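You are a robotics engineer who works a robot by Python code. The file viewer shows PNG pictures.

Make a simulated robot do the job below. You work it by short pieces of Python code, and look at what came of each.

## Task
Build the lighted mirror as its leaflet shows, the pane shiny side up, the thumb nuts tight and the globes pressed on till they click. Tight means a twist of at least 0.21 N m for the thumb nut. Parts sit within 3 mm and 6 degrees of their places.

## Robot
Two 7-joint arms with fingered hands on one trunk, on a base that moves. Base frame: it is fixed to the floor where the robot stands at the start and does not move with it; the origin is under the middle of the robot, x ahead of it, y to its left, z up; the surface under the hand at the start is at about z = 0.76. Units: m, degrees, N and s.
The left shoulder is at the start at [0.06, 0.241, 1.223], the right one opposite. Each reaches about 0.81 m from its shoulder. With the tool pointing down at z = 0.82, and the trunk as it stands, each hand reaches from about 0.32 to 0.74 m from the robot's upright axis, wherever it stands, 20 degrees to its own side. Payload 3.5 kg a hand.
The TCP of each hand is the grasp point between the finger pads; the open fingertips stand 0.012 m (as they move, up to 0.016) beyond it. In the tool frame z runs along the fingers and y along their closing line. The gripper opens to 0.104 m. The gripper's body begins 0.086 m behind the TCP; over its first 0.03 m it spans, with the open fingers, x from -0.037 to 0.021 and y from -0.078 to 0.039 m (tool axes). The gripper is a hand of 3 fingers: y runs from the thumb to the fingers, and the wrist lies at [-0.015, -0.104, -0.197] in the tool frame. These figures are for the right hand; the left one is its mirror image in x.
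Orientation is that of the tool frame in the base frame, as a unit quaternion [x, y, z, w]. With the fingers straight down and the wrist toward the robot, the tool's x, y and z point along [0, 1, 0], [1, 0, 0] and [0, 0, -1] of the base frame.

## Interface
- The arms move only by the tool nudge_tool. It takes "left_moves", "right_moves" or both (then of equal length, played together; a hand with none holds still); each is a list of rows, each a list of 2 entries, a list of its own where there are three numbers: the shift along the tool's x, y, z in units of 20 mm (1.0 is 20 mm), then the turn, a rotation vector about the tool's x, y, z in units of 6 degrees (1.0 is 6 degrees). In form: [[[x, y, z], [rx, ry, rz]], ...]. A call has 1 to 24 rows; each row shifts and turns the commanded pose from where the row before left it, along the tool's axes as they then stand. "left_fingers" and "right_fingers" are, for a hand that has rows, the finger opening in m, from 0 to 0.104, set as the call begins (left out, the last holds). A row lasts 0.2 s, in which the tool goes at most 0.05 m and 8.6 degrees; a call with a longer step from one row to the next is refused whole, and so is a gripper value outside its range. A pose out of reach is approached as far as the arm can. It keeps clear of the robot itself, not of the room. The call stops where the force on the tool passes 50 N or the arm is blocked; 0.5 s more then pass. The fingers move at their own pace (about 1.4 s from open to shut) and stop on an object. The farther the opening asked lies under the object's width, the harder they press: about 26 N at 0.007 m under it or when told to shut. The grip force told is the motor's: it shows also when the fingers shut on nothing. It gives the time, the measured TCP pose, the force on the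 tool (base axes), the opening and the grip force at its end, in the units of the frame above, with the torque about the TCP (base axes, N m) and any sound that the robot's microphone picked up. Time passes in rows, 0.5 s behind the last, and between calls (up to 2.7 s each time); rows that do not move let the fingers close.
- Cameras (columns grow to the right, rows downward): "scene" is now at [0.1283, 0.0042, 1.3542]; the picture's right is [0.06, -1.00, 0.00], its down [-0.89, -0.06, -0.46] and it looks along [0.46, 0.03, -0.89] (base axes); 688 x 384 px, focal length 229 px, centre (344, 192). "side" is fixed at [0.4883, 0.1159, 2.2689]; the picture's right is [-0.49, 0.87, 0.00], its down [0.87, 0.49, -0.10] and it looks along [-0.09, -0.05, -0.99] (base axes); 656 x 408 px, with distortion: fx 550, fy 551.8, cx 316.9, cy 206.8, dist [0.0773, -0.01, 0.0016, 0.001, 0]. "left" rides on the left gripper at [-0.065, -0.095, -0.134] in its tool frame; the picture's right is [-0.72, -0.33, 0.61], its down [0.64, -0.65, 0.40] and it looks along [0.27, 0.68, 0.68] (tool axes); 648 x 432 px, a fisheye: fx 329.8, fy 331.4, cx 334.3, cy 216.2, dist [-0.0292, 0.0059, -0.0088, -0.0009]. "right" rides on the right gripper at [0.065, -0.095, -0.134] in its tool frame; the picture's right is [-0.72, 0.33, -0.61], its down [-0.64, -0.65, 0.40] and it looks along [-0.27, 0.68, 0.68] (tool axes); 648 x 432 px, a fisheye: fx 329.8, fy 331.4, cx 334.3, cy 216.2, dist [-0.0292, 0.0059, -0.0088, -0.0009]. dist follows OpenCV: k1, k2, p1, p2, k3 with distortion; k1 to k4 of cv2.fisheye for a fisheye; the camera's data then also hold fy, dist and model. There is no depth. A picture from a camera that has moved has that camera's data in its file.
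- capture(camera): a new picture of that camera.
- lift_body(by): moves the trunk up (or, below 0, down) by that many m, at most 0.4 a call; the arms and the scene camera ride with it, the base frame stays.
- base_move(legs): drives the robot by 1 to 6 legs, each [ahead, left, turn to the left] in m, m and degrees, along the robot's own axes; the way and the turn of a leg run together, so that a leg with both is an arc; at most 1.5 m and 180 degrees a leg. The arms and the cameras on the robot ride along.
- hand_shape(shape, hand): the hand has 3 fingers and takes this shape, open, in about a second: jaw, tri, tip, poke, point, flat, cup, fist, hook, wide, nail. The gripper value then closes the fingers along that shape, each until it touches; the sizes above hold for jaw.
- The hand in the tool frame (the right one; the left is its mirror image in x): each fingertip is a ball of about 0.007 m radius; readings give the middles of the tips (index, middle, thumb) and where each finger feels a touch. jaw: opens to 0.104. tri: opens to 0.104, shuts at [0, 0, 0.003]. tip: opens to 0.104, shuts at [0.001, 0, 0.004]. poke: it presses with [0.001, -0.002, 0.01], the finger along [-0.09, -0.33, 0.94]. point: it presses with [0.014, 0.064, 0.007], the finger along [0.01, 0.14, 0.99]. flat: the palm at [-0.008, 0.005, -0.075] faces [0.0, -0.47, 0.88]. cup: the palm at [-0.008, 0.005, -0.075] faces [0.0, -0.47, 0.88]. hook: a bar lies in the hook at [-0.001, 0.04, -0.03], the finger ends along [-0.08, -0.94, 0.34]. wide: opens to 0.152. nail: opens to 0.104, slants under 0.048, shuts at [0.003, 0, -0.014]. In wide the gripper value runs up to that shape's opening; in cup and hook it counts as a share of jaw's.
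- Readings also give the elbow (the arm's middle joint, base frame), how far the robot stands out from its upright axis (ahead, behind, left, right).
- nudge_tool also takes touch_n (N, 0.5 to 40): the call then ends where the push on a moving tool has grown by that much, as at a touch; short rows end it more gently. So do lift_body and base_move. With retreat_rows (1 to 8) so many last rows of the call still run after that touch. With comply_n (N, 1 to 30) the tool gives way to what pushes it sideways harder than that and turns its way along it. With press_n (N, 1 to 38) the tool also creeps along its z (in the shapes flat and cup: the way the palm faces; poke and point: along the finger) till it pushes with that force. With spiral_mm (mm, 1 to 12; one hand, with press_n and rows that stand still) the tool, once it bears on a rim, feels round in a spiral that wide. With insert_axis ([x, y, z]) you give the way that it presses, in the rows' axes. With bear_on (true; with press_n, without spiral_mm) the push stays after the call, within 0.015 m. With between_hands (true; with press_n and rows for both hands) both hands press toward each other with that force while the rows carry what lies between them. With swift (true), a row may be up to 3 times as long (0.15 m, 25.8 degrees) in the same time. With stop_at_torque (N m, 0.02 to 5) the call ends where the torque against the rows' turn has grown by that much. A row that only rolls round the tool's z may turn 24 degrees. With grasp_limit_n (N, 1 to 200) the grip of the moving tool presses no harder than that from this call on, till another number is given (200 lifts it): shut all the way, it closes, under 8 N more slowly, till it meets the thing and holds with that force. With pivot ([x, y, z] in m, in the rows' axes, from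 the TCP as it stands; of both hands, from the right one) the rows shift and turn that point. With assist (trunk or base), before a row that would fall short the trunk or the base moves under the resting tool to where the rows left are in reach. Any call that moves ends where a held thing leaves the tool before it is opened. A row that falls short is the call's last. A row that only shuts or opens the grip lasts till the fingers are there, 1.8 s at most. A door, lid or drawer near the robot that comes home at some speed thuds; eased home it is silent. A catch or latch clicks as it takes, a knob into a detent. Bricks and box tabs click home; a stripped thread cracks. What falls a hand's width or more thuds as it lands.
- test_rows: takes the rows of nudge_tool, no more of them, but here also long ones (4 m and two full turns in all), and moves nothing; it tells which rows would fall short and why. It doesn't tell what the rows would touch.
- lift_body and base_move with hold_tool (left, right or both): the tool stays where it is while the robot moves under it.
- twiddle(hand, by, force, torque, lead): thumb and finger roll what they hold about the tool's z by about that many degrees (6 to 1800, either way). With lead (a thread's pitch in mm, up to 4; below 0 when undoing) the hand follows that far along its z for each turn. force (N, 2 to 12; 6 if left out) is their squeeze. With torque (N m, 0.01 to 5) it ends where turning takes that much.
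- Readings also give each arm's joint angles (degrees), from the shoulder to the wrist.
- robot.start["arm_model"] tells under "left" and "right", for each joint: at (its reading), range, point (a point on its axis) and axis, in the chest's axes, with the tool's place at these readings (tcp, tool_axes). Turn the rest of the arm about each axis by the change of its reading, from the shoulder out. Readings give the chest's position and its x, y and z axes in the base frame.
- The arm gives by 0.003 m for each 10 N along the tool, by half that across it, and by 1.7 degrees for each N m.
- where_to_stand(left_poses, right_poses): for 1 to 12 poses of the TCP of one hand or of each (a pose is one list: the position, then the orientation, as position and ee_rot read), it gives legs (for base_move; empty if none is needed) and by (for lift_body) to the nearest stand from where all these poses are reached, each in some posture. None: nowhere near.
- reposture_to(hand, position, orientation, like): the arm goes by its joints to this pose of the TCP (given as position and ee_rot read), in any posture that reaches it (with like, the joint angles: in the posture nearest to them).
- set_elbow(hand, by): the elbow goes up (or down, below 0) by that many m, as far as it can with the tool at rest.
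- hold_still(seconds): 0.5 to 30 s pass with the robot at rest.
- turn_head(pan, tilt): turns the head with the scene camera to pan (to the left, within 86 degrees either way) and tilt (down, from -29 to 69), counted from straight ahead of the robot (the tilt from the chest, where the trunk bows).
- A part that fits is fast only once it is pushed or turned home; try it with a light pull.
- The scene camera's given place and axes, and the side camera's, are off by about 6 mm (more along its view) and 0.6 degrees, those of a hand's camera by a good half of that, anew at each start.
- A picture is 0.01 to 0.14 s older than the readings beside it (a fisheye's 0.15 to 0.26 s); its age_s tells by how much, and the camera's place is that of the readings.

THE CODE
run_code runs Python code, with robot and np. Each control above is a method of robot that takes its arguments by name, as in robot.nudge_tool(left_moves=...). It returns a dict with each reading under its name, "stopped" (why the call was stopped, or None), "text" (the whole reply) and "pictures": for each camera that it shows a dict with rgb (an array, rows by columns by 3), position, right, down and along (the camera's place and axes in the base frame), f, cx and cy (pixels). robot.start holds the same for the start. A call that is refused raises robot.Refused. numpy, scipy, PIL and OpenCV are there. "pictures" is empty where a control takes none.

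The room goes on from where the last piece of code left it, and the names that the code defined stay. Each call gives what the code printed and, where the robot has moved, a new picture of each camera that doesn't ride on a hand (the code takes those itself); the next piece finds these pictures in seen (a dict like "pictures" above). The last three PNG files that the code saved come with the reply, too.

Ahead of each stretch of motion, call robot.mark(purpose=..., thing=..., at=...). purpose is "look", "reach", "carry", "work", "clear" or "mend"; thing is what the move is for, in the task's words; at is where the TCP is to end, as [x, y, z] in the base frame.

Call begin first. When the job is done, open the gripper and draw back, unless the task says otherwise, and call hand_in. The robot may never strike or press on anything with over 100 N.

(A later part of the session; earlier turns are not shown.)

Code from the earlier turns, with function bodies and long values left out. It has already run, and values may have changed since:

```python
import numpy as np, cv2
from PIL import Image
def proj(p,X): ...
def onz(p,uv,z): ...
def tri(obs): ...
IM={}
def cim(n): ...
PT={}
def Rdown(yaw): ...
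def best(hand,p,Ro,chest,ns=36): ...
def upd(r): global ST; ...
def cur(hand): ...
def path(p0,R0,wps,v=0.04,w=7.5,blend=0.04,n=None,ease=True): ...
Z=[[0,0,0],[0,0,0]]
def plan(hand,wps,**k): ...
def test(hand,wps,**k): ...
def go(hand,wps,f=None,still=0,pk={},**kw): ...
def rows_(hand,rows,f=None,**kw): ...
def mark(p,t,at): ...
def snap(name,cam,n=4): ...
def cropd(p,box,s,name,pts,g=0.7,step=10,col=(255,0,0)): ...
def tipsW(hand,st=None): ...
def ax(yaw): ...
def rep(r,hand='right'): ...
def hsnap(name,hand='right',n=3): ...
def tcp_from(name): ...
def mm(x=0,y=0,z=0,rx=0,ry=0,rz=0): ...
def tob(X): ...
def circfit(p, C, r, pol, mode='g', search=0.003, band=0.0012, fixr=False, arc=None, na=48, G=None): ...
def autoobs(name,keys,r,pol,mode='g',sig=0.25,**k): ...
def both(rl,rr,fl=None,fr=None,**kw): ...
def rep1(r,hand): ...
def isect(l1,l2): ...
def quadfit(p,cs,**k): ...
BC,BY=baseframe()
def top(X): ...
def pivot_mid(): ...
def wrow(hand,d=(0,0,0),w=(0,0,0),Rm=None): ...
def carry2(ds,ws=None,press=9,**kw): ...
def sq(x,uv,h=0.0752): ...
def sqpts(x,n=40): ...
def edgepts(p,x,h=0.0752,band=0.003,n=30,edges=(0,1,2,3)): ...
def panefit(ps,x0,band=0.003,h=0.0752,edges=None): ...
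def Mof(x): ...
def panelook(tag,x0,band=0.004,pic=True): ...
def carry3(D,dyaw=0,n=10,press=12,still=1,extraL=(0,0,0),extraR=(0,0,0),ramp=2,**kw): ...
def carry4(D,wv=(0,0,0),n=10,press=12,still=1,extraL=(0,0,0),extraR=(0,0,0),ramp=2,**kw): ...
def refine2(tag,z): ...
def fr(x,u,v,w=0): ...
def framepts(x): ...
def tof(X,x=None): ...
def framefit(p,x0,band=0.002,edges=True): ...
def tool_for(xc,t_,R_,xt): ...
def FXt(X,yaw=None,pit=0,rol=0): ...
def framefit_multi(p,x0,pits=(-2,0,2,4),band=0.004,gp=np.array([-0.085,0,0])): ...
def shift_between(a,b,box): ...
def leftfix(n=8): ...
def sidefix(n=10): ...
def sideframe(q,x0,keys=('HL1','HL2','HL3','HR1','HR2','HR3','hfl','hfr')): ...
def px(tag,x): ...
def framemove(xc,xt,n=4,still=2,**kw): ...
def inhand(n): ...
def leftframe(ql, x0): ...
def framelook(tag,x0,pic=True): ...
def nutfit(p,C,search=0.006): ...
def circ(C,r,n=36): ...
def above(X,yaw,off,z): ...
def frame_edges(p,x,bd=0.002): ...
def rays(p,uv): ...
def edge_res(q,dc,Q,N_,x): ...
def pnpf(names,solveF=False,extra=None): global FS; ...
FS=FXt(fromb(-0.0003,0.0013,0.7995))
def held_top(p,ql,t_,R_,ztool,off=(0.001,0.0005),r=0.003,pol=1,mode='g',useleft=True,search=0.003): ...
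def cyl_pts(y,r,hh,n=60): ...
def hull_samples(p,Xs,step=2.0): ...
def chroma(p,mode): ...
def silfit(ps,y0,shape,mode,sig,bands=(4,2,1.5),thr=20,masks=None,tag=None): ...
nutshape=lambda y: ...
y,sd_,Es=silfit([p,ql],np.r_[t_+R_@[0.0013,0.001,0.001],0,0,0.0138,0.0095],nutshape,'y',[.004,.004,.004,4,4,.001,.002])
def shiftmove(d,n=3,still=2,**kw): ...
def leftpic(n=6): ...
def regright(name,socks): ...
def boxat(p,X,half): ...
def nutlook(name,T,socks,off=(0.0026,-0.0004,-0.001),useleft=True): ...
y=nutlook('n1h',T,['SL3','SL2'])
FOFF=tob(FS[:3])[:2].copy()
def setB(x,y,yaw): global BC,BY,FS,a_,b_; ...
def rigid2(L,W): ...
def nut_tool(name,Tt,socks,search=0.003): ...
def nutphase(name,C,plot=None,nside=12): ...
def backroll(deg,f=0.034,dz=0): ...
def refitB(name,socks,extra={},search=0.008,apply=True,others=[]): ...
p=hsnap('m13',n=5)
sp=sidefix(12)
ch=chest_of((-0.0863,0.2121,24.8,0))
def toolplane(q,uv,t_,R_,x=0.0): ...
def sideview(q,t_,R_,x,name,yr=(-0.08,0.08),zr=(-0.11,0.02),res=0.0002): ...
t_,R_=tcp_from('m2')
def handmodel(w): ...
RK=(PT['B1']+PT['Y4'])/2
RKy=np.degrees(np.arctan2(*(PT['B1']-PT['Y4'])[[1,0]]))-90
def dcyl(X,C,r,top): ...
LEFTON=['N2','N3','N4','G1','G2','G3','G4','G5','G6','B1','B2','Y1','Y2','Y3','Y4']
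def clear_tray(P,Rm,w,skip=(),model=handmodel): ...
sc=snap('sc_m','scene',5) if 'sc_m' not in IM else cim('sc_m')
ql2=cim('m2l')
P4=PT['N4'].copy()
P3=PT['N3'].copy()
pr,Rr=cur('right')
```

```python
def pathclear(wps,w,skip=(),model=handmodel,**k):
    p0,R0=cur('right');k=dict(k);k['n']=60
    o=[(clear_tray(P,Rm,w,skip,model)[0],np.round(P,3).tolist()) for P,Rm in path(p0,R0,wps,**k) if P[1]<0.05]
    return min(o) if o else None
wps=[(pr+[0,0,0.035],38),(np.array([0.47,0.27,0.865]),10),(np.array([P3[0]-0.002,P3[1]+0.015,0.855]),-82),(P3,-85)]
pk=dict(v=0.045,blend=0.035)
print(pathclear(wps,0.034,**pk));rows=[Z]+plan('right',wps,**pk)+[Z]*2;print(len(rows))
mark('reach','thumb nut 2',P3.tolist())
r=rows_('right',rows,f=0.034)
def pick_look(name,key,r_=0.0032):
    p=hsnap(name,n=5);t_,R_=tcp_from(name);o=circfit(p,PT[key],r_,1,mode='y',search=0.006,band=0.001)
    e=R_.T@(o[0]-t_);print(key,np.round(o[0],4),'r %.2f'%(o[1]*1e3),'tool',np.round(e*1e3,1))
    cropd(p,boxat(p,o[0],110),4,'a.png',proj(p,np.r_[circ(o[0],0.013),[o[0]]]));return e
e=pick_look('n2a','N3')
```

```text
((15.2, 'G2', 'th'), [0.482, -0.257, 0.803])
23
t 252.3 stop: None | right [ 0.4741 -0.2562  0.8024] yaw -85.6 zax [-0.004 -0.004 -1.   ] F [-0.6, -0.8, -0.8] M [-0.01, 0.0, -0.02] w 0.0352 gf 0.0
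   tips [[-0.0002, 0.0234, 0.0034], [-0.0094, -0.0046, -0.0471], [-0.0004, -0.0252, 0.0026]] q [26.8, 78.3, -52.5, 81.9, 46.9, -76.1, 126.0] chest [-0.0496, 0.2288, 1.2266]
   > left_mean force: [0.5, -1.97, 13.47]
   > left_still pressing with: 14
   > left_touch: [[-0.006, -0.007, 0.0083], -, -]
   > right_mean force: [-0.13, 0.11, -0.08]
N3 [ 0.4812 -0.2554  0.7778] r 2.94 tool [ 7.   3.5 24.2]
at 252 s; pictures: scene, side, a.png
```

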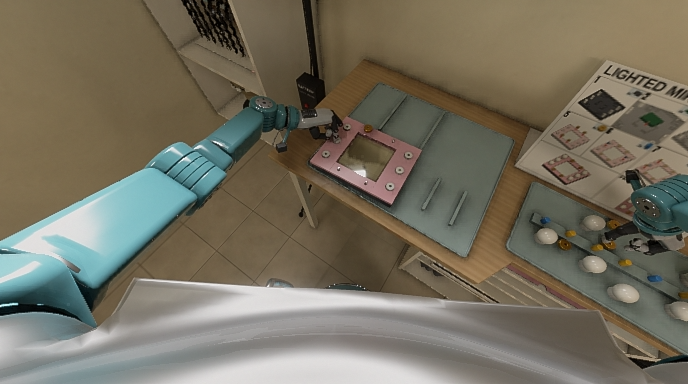

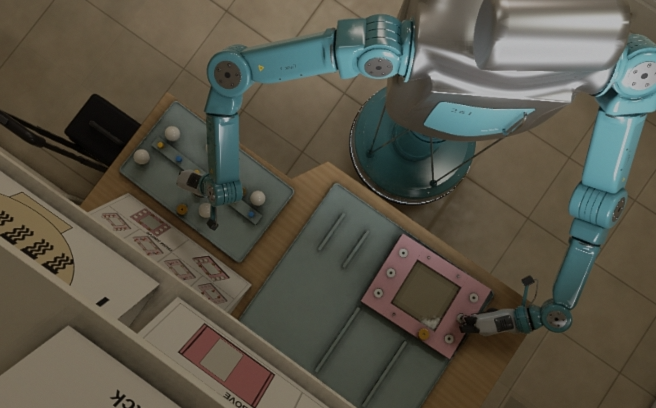

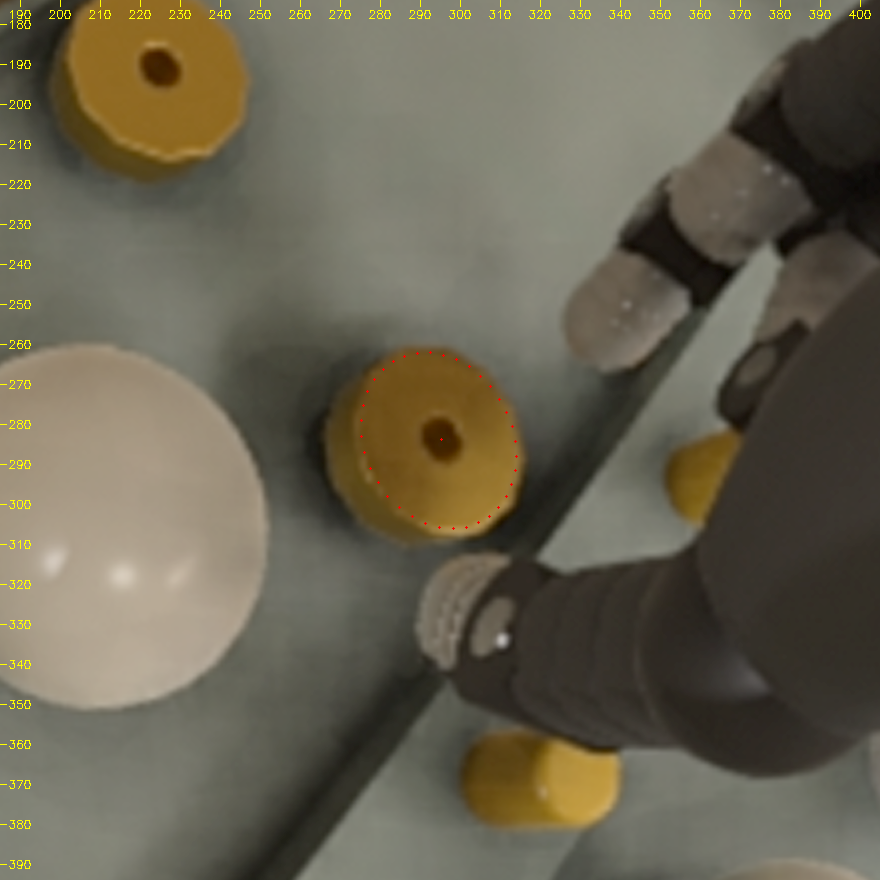

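```python
def descend(e,tgt=(0.3,-0.5,0.3),touch=3,still=2):
    d=e*1e3-np.array(tgt);wl=[.45,.4,.15,0];wz=[.15,.3,.33,.22]
    return rows_('right',[mm(d[0]*a,d[1]*a,d[2]*b,0,0,0) for a,b in zip(wl,wz)]+[Z]*still,touch_n=touch)
mark('reach','thumb nut 2',[0.4815,-0.2571,0.7785])
r=descend(e)
e=pick_look('n2b','N3')
```

```text
t 254.3 stop: None | right [ 0.4783 -0.2582  0.7792] yaw -85.6 zax [-0.004 -0.004 -1.   ] F [0.6, -0.5, 0.2] M [-0.02, 0.01, 0.0] w 0.0352 gf 0.0
   tips [[-0.0002, 0.0234, 0.0034], [-0.0094, -0.0046, -0.0471], [-0.0004, -0.0252, 0.0026]] q [27.0, 74.2, -52.8, 76.2, 44.9, -74.1, 124.5] chest [-0.0496, 0.2287, 1.2266]
   > left_mean force: [0.71, -1.81, 12.33]
   > left_still pressing with: 14
   > left_touch: [[-0.0052, -0.0069, 0.0071], -, -]
   > right_mean force: [0.02, 0.07, -0.05]
N3 [ 0.4821 -0.2558  0.7778] r 2.95 tool [1.7 0.1 1.9]
at 254 s; pictures: scene, side, a.png
```

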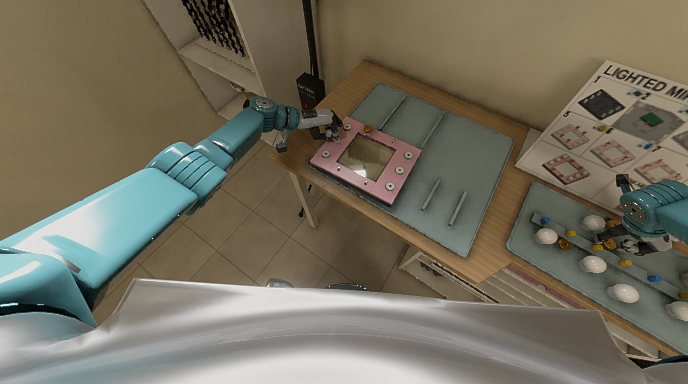

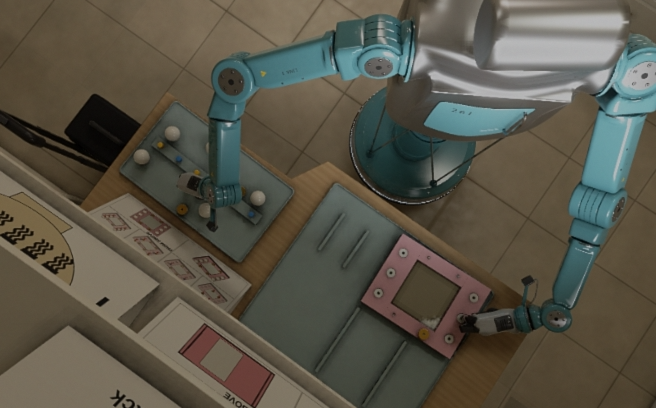

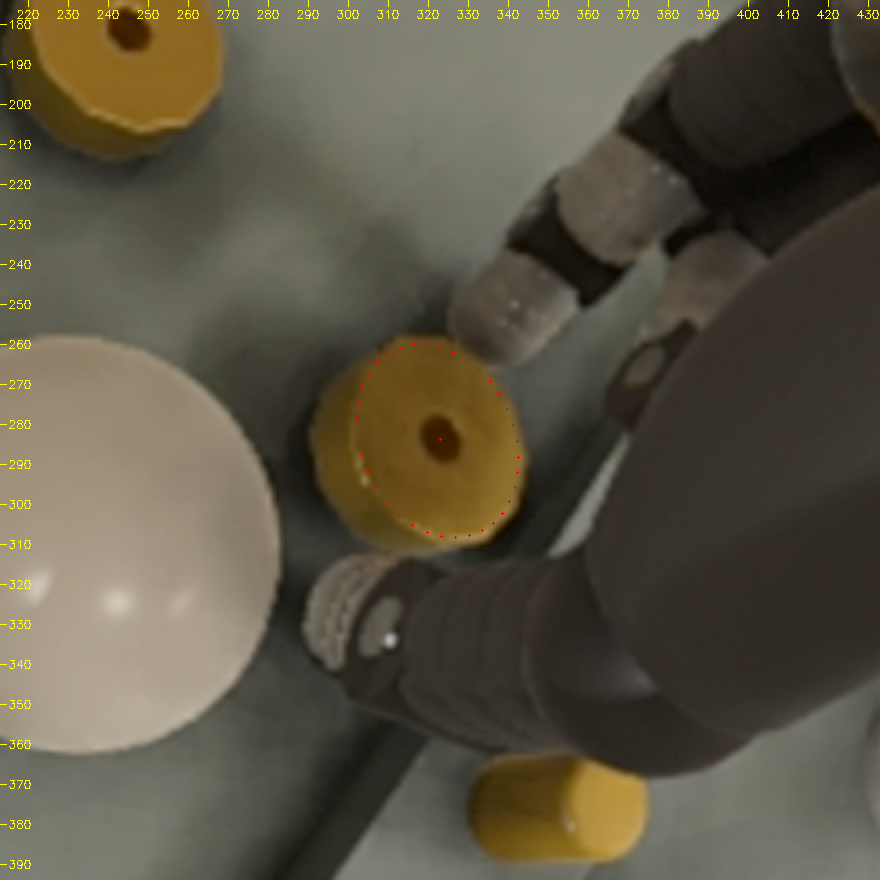

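```python
r=rows_('right',[mm(1.6,0.3,1.2,0,0,0),Z,Z,Z],f=0.015,grasp_limit_n=10)
e=pick_look('n2c','N3')
```

```text
t 255.6 stop: None | right [ 0.4806 -0.2584  0.7782] yaw -85.6 zax [-0.004 -0.004 -1.   ] F [-0.6, -0.6, 0.7] M [0.01, 0.0, -0.01] w 0.0267 gf 10.3
   tips [[-0.0011, 0.0183, 0.0037], [-0.0084, -0.0036, -0.0508], [-0.0005, -0.019, 0.0023]] q [27.3, 73.8, -52.7, 75.3, 44.8, -73.9, 124.0] chest [-0.0499, 0.2289, 1.2266]
   > left_mean force: [-2.52, -1.13, 13.86]
   > left_still pressing with: 14
   > left_touch: [[-0.0058, -0.0057, 0.0081], -, -]
   > right_mean force: [-0.04, 0.17, 0.01]
   > right_touch: [[-0.0011, 0.0129, 0.003], -, [0.0015, -0.0136, 0.0017]]
N3 [ 0.4833 -0.2566  0.7778] r 2.88 tool [ 0.8 -0.9 -0.3]
at 256 s; pictures: scene, side, a.png
```

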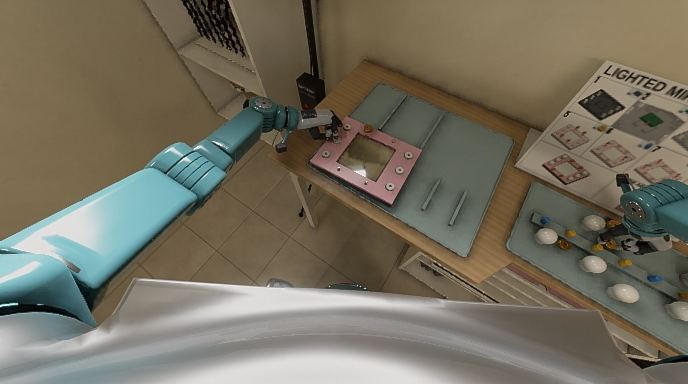

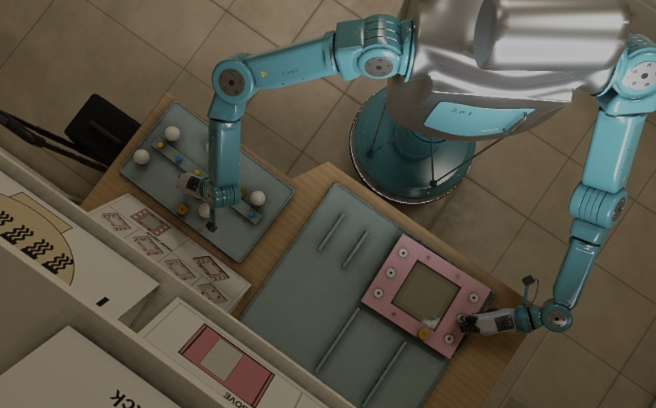

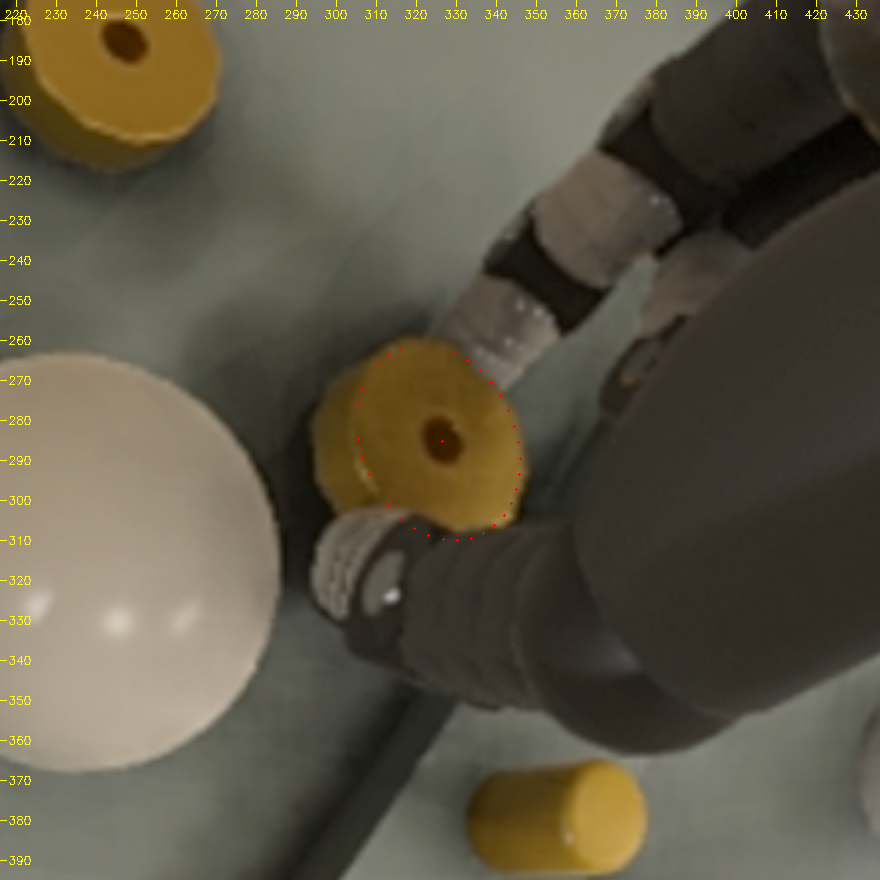

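```python
for k in ['Tnr','Tfr','Tnl']:
    P=PT[k].copy();P[2]=0.813;o=[]
    for yw in (-20,0,15,30,45,60,75,90):
        b=best('right',P,Rdown(yw),ch);o.append((yw,b and int(b[0])))
    print(k,np.round(P,4),o)
pr,Rr=cur('right');T=PT['Tnr']
Ph=above(T,62,(0.0008,-0.0005),0.832)
wps=[(pr+[0,0,0.06],-85),(np.array([0.44,-0.12,0.86]),-50),(Ph+[0.005,-0.03,0.025],58),(Ph,62)]
pk=dict(v=0.045,w=8.3,blend=0.035)
print(pathclear(wps,0.026,['N3'],**pk));test('right',wps,**pk)
t_,R_=tcp_from('n2c');p=cim('n2c')
y,sd_,Es=silfit([p],np.r_[t_+R_@np.array([.0008,-.0009,-.0003]),0,0,0.0135,0.011],nutshape,'y',[.003,.003,.0005,6,6,.0003,.001]);print(np.round(y,4),np.round(sd_,4))
```

```text
Tnr [0.3334 0.3666 0.813 ] [(-20, 15), (0, 23), (15, 27), (30, 38), (45, 37), (60, 38), (75, 41), (90, 46)]
Tfr [0.5082 0.3575 0.813 ] [(-20, 30), (0, 38), (15, 43), (30, 47), (45, 49), (60, 49), (75, 48), (90, 43)]
Tnl [0.338  0.4565 0.813 ] [(-20, 10), (0, 18), (15, 24), (30, 29), (45, 33), (60, 37), (75, 38), (90, 38)]
Traceback (most recent call last):
  File "code120", line 10, in <module>
    print(pathclear(wps,0.026,['N3'],**pk));test('right',wps,**pk)
          ~~~~~~~~~^^^^^^^^^^^^^^^^^^^^^^^
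TypeError: pathclear() got multiple values for argument 'w'
at 256 s; pictures: none, as the robot has not moved
```

```python
def pathclear(wps,op,skip=(),model=handmodel,**k):
    p0,R0=cur('right');k=dict(k);k['n']=60
    o=[(clear_tray(P,Rm,op,skip,model)[0],np.round(P,3).tolist()) for P,Rm in path(p0,R0,wps,**k) if P[1]<0.05]
    return min(o) if o else None
wps=[(pr+[0,0,0.06],-75),(np.array([0.44,-0.12,0.86]),-40),(Ph+[0.005,-0.03,0.025],56),(Ph,62)]
print(pathclear(wps,0.026,['N3'],**pk));print(len(plan('right',wps,**pk)))
t_,R_=tcp_from('n2c');p=cim('n2c')
y,sd_,Es=silfit([p],np.r_[t_+R_@np.array([.0008,-.0009,-.0003]),0,0,0.0135,0.011],nutshape,'y',[.003,.003,.0005,6,6,.0003,.001]);print(np.round(y,4),np.round(sd_,4))
cropd(p,boxat(p,y[:3],48),9,'a.png',np.r_[proj(p,nutshape(y)),proj(p,[y[:3]])],0.6);
```

```text
((9.4, 'rack', 'th'), [0.481, -0.258, 0.784])
20
[ 0.4834 -0.2578  0.778   9.2683  4.2462  0.014   0.0117] [0.0003 0.0006 0.0005 2.1713 1.4138 0.0001 0.0007]
at 256 s; pictures: a.png
```

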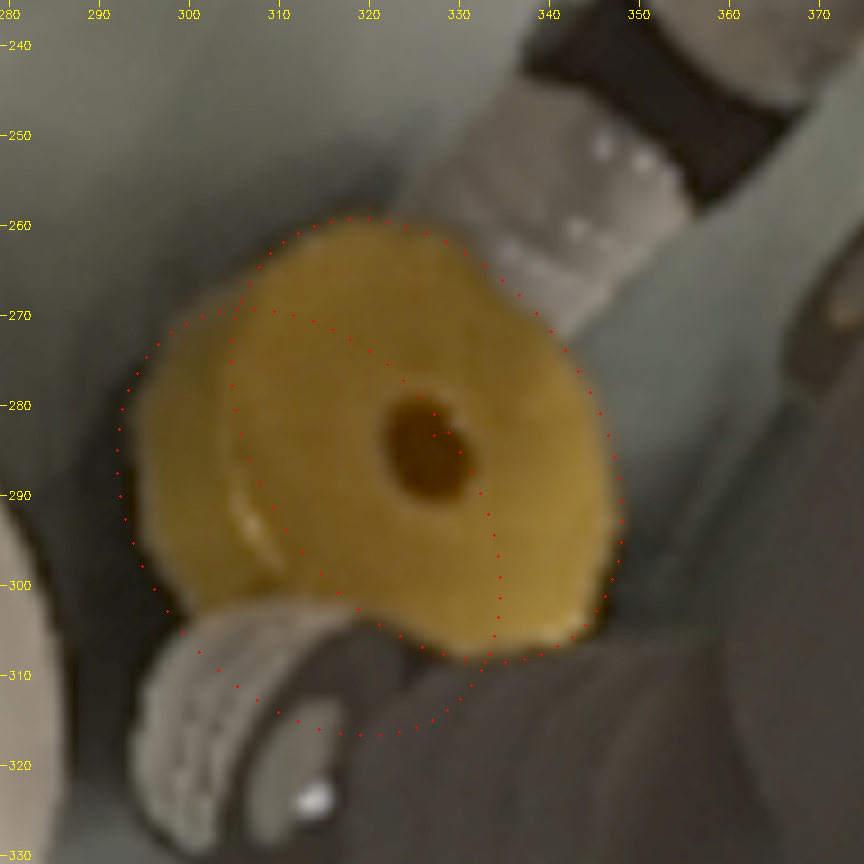

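```python
mark('carry','thumb nut 2',Ph.tolist())
r=go('right',wps,still=2,pk=pk)
p=hsnap('n2d',n=5);q=hsnap('n2dl','left',5)
cropd(p,(0,0,648,432),2,'a.png',proj(p,np.r_[framepts(FS),[T]]));cropd(q,(324,0,648,432),2,'b.png',proj(q,np.r_[framepts(FS),[T]]));
```

```text
t 260.5 stop: None | right [0.3359 0.3677 0.8341] yaw 61.9 zax [ 0.008  0.008 -1.   ] F [0.0, -0.2, -0.5] M [-0.01, 0.01, 0.01] w 0.0256 gf 9.6
   tips [[0.0012, 0.0172, 0.0031], [-0.0082, -0.0017, -0.0583], [0.0013, -0.0188, 0.0018]] q [51.9, 29.8, -74.6, 107.2, 28.5, -61.8, 39.2] chest [-0.0499, 0.229, 1.2265]
   > left_mean force: [-3.13, 0.04, 13.98]
   > left_still pressing with: 14
   > left_touch: [[-0.0056, -0.0045, 0.0079], -, -]
   > right_mean force: [-0.28, -0.02, -0.27]
   > right_touch: [[0.0, 0.0131, 0.0025], -, [0.0025, -0.0128, 0.0021]]
at 260 s; pictures: scene, side, a.png, b.png
```

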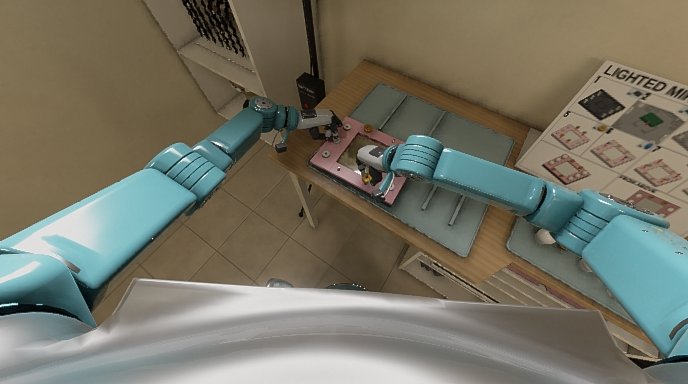

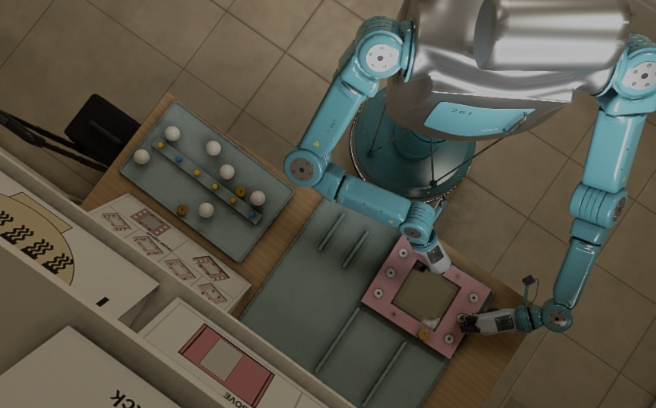

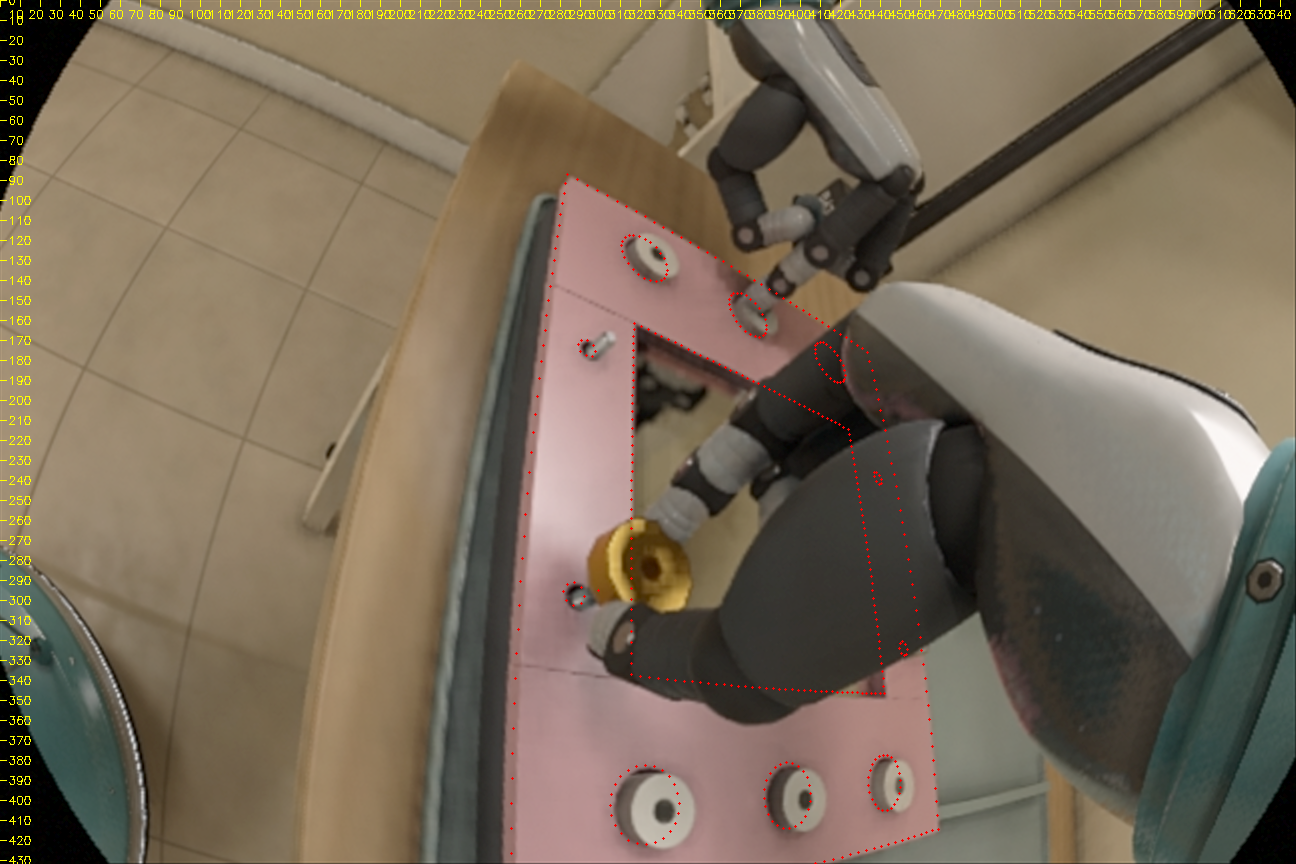

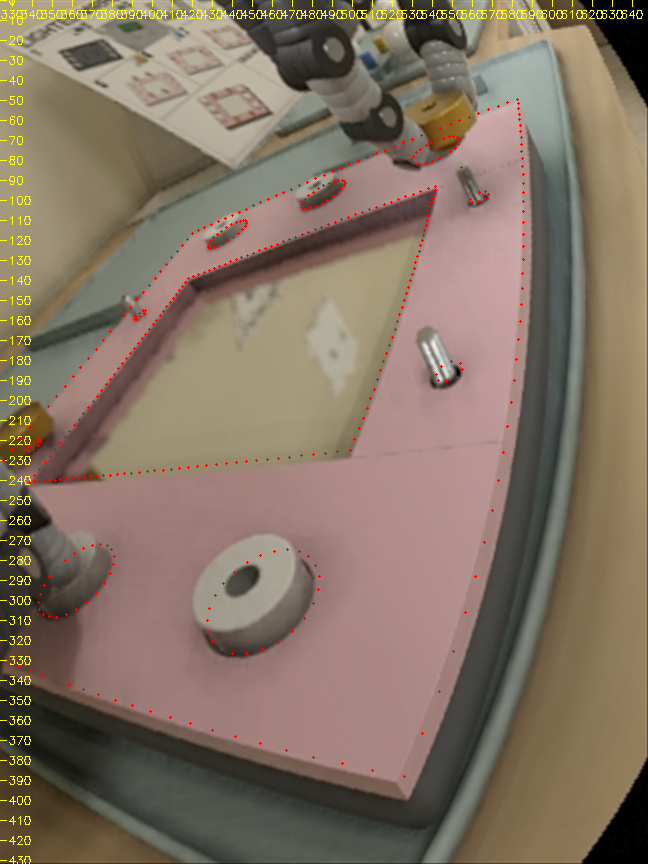

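```python
def nutlook2(name,T,socks,lsocks=('SL1','SR2'),solveF=False,snap_=True,off=(0.0008,-0.0007,-0.0003)):
    if snap_: hsnap(name,n=5);hsnap(name+'l','left',5)
    autoobs(name,socks,0.0037,1,search=0.004);autoobs(name+'l',lsocks,0.0037,1,search=0.005)
    pnpf([name,name+'l'],solveF=solveF)
    p=cim(name);q=cim(name+'l');t_,R_=tcp_from(name)
    o=circfit(p,t_+R_@np.array(off),0.0031,1,mode='g',search=0.003,band=0.001)
    y,sd_,Es=silfit([p,q],np.r_[o[0],0,0,0.0134,0.0105],nutshape,'y',[.003,.003,.003,4,4,.0002,.0007])
    o=circfit(p,y[:3],0.0031,1,mode='g',search=0.001,band=0.001)
    print('nut',np.round(y,4),'sd',np.round(sd_[:3]*1e3,1),np.round(sd_[3:5],1),'tool',np.round(R_.T@(y[:3]-t_)*1e3,1),'err',np.round((y[:3]-T)*1e3,1),'hole err',np.round((o[0]-T)*1e3,1))
    A=cropd(p,boxat(p,y[:3],48),7,None,np.r_[proj(p,nutshape(y)),proj(p,[y[:3],T])],0.6);B=cropd(q,boxat(q,y[:3],28),12,None,np.r_[proj(q,nutshape(y)),proj(q,[y[:3],T])],0.6)
    Image.fromarray(np.concatenate([A,B],1)).save('a.png');return y,o[0]
FS0=FS.copy()
y,h=nutlook2('n2d',T,['SR1','SR2','SR3','SL1'],solveF=True,snap_=False);print(tob(FS[:3]),FS[3]-BY,FOFF)
```

```text
SR1 d [ 0.62 -0.69] r 3.64 res 0.06 ok 1.00
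SR2 d [ 0.48 -0.77] r 3.48 res 0.06 ok 1.00
SR3 d [ 0.1  -0.94] r 3.58 res 0.06 ok 1.00
SL1 d [1.03 0.04] r 3.22 res 0.09 ok 1.00
SL1 d [-0.1  1.4] r 3.72 res 0.05 ok 1.00
SR2 d [-1.27  4.11] r 3.36 res 0.24 ok 1.00
n2d corr [-0.5 -0.3  0.4] [ 0.06 -0.05 -0.13] pts [-0.2  0.   0.1  0.1  0.4 -0.   0.1  0.1] edges 45 0.28
n2dl corr [ 0.5 -0.8  0.6] [ 0.06  0.02 -0.13] pts [ 0.1  0.2 -0.1 -0.1] edges 64 0.29
nut [ 0.3347  0.3676  0.8339 -3.0195  3.2113  0.0136  0.0093] sd [0.2 0.1 0.2] [0.7 1.1] tool [ 1.2 -0.4 -0.5] err [ 1.3  1.  22.9] hole err [ 0.8  0.8 22.9]
[-0.0016  0.0014  0.7994] -0.12123757863557127 [-0.0015  0.0013]
at 260 s; pictures: a.png
```

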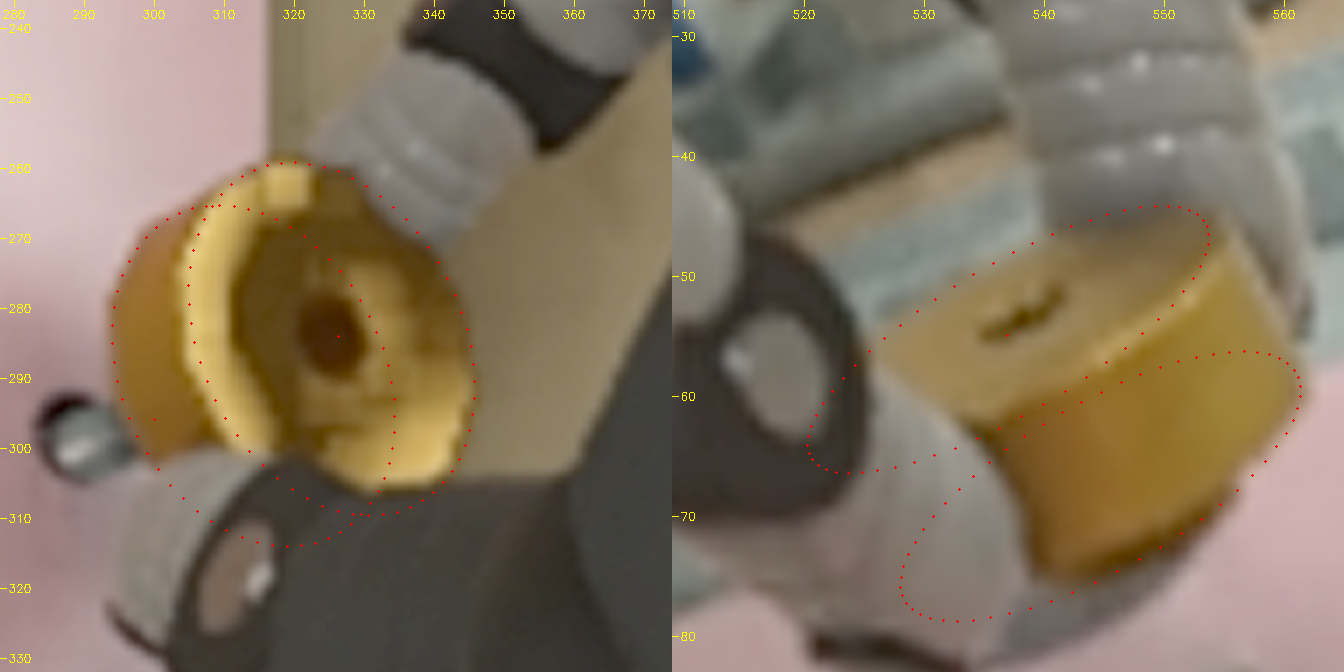

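```python
FS=FS0.copy()
def seat(err,drop):
    d=np.array([-err[0],-err[1],0])
    return rows_('right',[wrow('right',d*0.6+[0,0,-drop*0.5]),wrow('right',d*0.4+[0,0,-drop*0.5])]+[Z]*9,press_n=3)
mark('carry','thumb nut 2',[0.3352,0.3671,0.8165])
r=seat([0.0007,0.0006],0.005)
y,h=nutlook2('n2e',T,['SR1','SR2','SR3','SL1'])
```

```text
t 263.2 stop: None | right [0.3348 0.3673 0.8156] yaw 61.9 zax [ 0.011  0.012 -1.   ] F [2.2, 0.3, 2.8] M [0.04, -0.03, 0.02] w 0.0264 gf 10.0
   tips [[0.0009, 0.0174, 0.0025], [-0.0082, -0.0017, -0.0583], [-0.0006, -0.0183, 0.0024]] q [50.0, 29.4, -75.1, 104.9, 26.6, -59.2, 39.0] chest [-0.0492, 0.2274, 1.2271]
   > left_mean force: [-4.78, 0.25, 14.18]
   > left_still pressing with: 14
   > left_touch: [[-0.0053, -0.0035, 0.0076], -, -]
   > right_mean force: [0.59, 0.15, -0.15]
   > right_touch: [[0.0003, 0.0125, 0.0023], -, [0.0013, -0.013, 0.0017]]
SR1 d [ 1.74 -0.86] r 3.66 res 0.06 ok 1.00
SR2 d [ 2.05 -1.  ] r 3.55 res 0.06 ok 1.00
SR3 d [ 2.56 -1.16] r 3.52 res 0.07 ok 1.00
SL1 d [1.84 1.04] r 3.00 res 0.12 ok 1.00
SL1 d [-0.09  1.46] r 3.73 res 0.07 ok 1.00
SR2 d [-0.77  3.32] r 3.40 res 0.29 ok 1.00
n2e corr [-1.1  0.   0.9] [ 0.1  -0.03 -0.03] pts [-0.3  0.1  0.1  0.1  0.1 -0.   0.   0.1] edges 48 0.25
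n2el corr [ 0.6 -1.   0.6] [ 0.09 -0.03 -0.09] pts [0.4 0.6 0.3 0.3] edges 58 0.58
nut [ 0.3347  0.3667  0.8164 -1.4106  2.8386  0.0136  0.0097] sd [0.2 0.2 0.2] [0.9 1.2] tool [ 0.4 -0.6 -1.3] err [1.4 0.1 5.4] hole err [0.8 0.2 5.4]
at 263 s; pictures: scene, side, a.png
```

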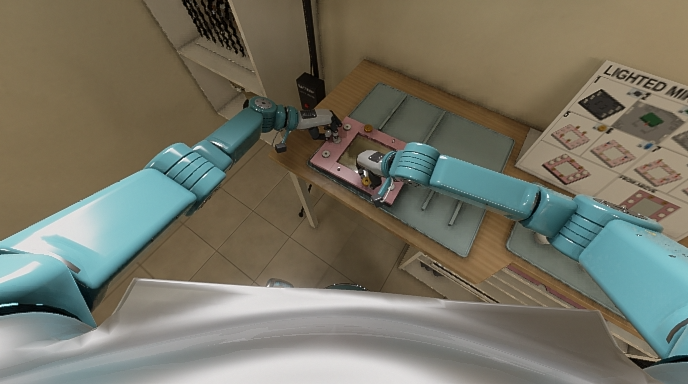

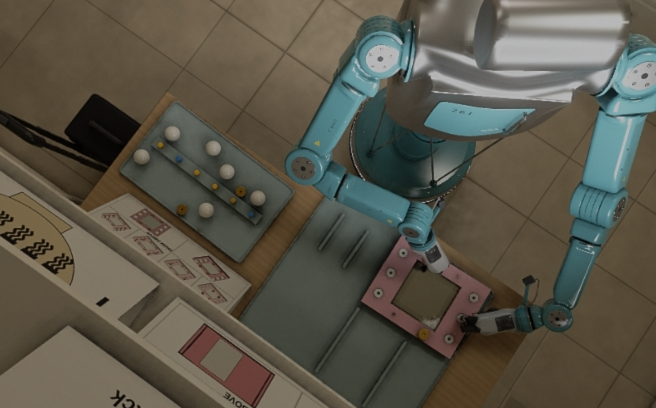

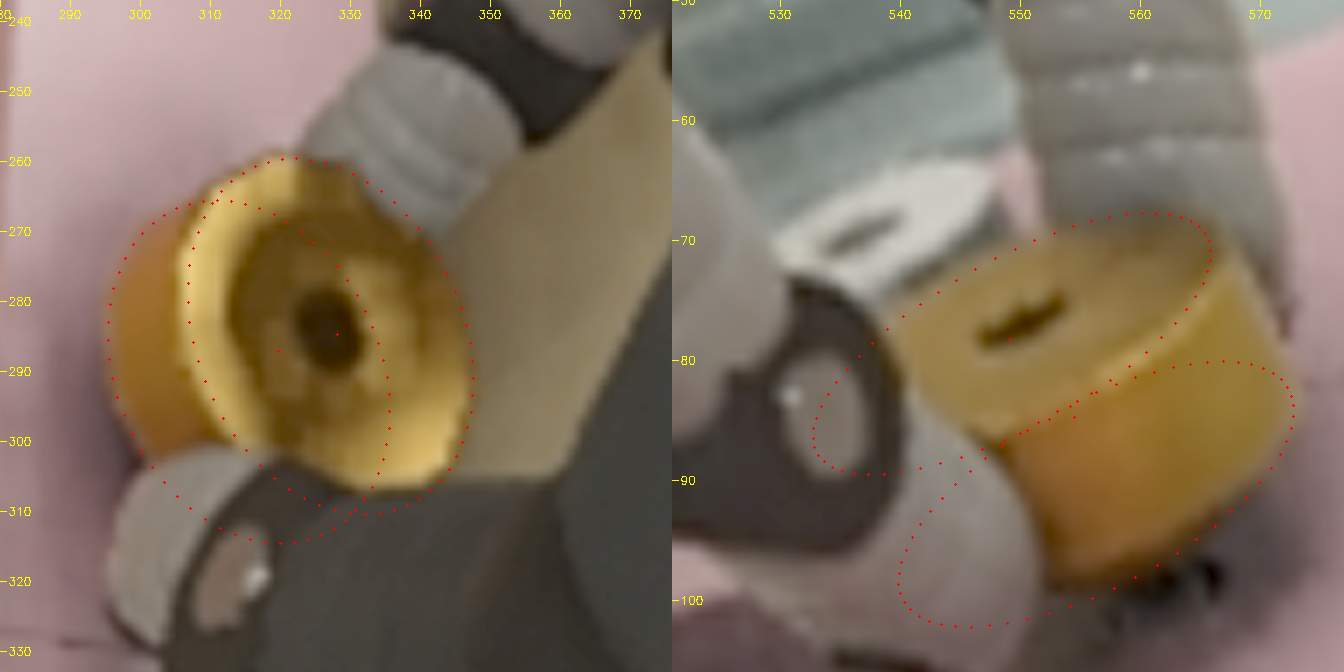

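```python
mark('work','thumb nut 2',[0.3348,0.3673,0.813])
r=upd(robot.twiddle(hand='right',by=1200,lead=0.5,force=7));rep(r)
y,h=nutlook2('n2f',T,['SR1','SR2','SR3','SL1'])
```

```text
t 322.5 stop: None | right [0.3344 0.3664 0.8129] yaw 61.8 zax [ 0.003  0.003 -1.   ] F [-0.1, 0.1, 0.4] M [-0.05, 0.0, 0.03] w 0.0324 gf 0.1
   tips [[0.0078, 0.0203, 0.0038], [-0.0086, -0.0024, -0.0514], [-0.0064, -0.0206, 0.0015]] q [50.0, 29.2, -75.2, 104.4, 27.0, -59.2, 38.7] chest [-0.0491, 0.2273, 1.2271]
   > left_still pressing with: 14
   > left_touch: [[-0.0025, -0.0057, 0.005], -, -]
   > fingers rolled: 1200.0
   > strokes: 30
SR1 d [ 1.09 -0.29] r 3.65 res 0.05 ok 1.00
SR2 d [ 1.11 -0.65] r 3.52 res 0.06 ok 1.00
SR3 d [ 1.3  -1.06] r 3.47 res 0.12 ok 1.00
SL1 d [1.87 0.24] r 3.10 res 0.09 ok 1.00
SL1 d [-0.57  3.55] r 3.69 res 0.06 ok 1.00
SR2 d [-2.66  6.36] r 3.15 res 0.26 ok 1.00
n2f corr [-0.6  0.3 -0.1] [ 0.19 -0.12 -0.13] pts [-0.2  0.2  0.1  0.1  0.1 -0.1 -0.1  0.1] edges 45 0.28
n2fl corr [ 1.7 -2.6  1.4] [ 0.01 -0.24 -0.14] pts [0.4 0.5 0.1 0.4] edges 53 0.45
nut [0.3345 0.3671 0.8127 0.2119 0.9519 0.0135 0.0097] sd [0.2 0.1 0.2] [0.7 1. ] tool [0.1 0.4 0. ] err [1.1 0.5 1.7] hole err [-0.   0.1  1.7]
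at 322 s; pictures: scene, side, a.png
```

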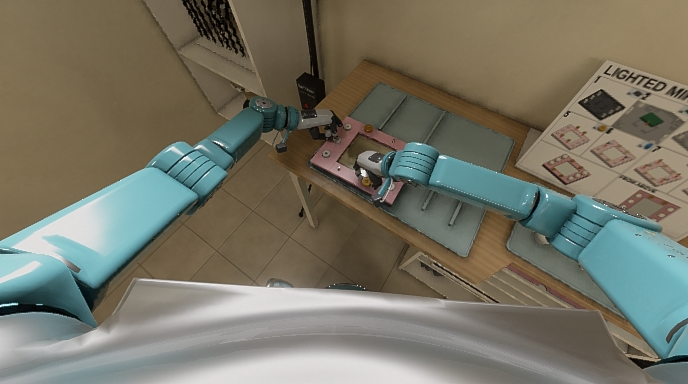

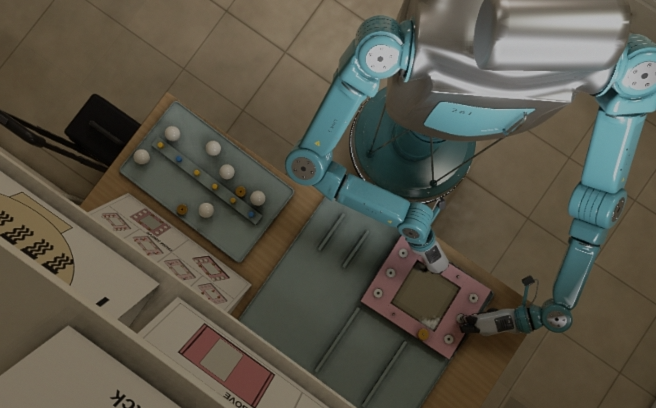

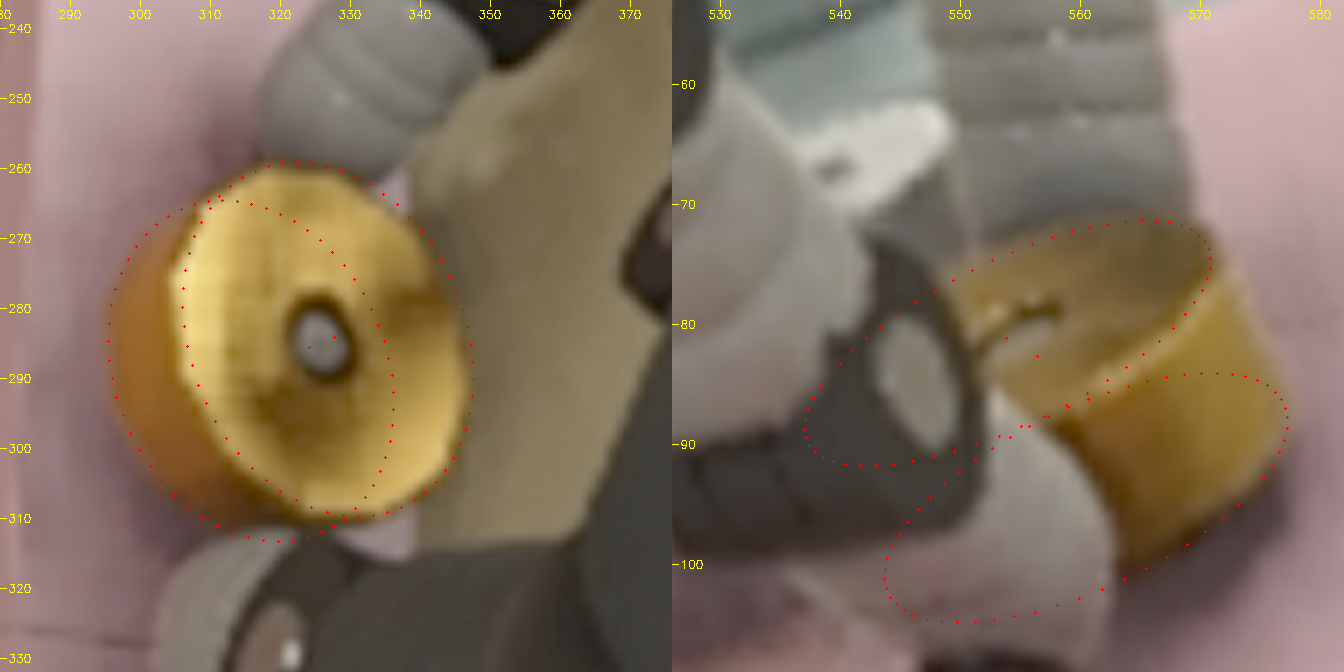

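```python
rep(r,'left')
r=upd(robot.twiddle(hand='right',by=400,lead=0.1,force=8));rep(r);print(r['left_position'],tipsW('left')[0],PT['SL2'])
Tt=T.copy();Tt[2]=0.8122
e=nut_tool('n2g',Tt,['SR1','SR2','SR3','SL1']);p=cim('n2g');cropd(p,(0,0,648,432),2,'a.png',proj(p,[Tt]));
```

```text
t 322.5 stop: None | left [0.432  0.5168 0.8122] yaw -42.2 zax [ 0.287 -0.391 -0.874] F [-2.2, 0.3, 16.1] M [0.03, 0.13, -0.03] w 0.0 gf 0.0
   tips [[-0.0033, -0.0062, 0.0013], [0.0082, -0.0049, -0.0476], [-0.0062, -0.0036, -0.0407]] q [55.3, 10.3, -42.1, 30.1, 111.3, -56.5, -91.5] chest [-0.0491, 0.2273, 1.2271]
   > left_still pressing with: 14
   > left_touch: [[-0.0025, -0.0057, 0.005], -, -]
   > fingers rolled: 1200.0
   > strokes: 30
t 372.9 stop: it turns too hard, or the strokes slip, at about 0.22 N m | right [0.319  0.3693 0.8116] yaw 61.4 zax [-0.002  0.017 -1.   ] F [0.8, -0.8, 0.9] M [0.03, -0.01, 0.0] w 0.0343 gf 0.1
   tips [[-0.0002, 0.0245, 0.0038], [-0.0077, -0.005, -0.047], [0.0005, -0.0253, 0.0033]] q [39.6, 25.5, -64.5, 106.2, 22.3, -64.0, 31.9] chest [-0.049, 0.2271, 1.2271]
   > left_mean force: [-2.04, -1.65, 14.22]
   > left_still pressing with: 14
   > left_touch: [[-0.0034, -0.003, 0.0077], -, -]
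   > right_mean force: [0.06, 0.23, 0.9]
   > fingers rolled: 234.0
   > strokes: 4
   > stopped: it turns too hard, or the strokes slip, at about 0.22 N m
[0.4299, 0.5141, 0.8123] [0.42393086 0.51495639 0.80847168] [0.428644   0.51385628 0.806     ]
SR1 d [ 3.36 -1.71] r 3.55 res 0.06 ok 1.00
SR2 d [ 3.32 -1.92] r 3.53 res 0.06 ok 1.00
SR3 d [ 3.09 -2.22] r 3.42 res 0.11 ok 1.00
SL1 d [ 3.64 -2.06] r 3.12 res 0.17 ok 1.00
n2g corr [-2.4 -1.2 -1.1] [ 0.29 -0.08 -0.08] pts [-0.3  0.2  0.   0.2  0.2  0.1 -0.2 -0. ] edges 41 0.66
nut [0.3339 0.3668 0.8122] r 3.21 in tool [-17.5   4.7  -1.2]
at 373 s; pictures: scene, side, a.png
```

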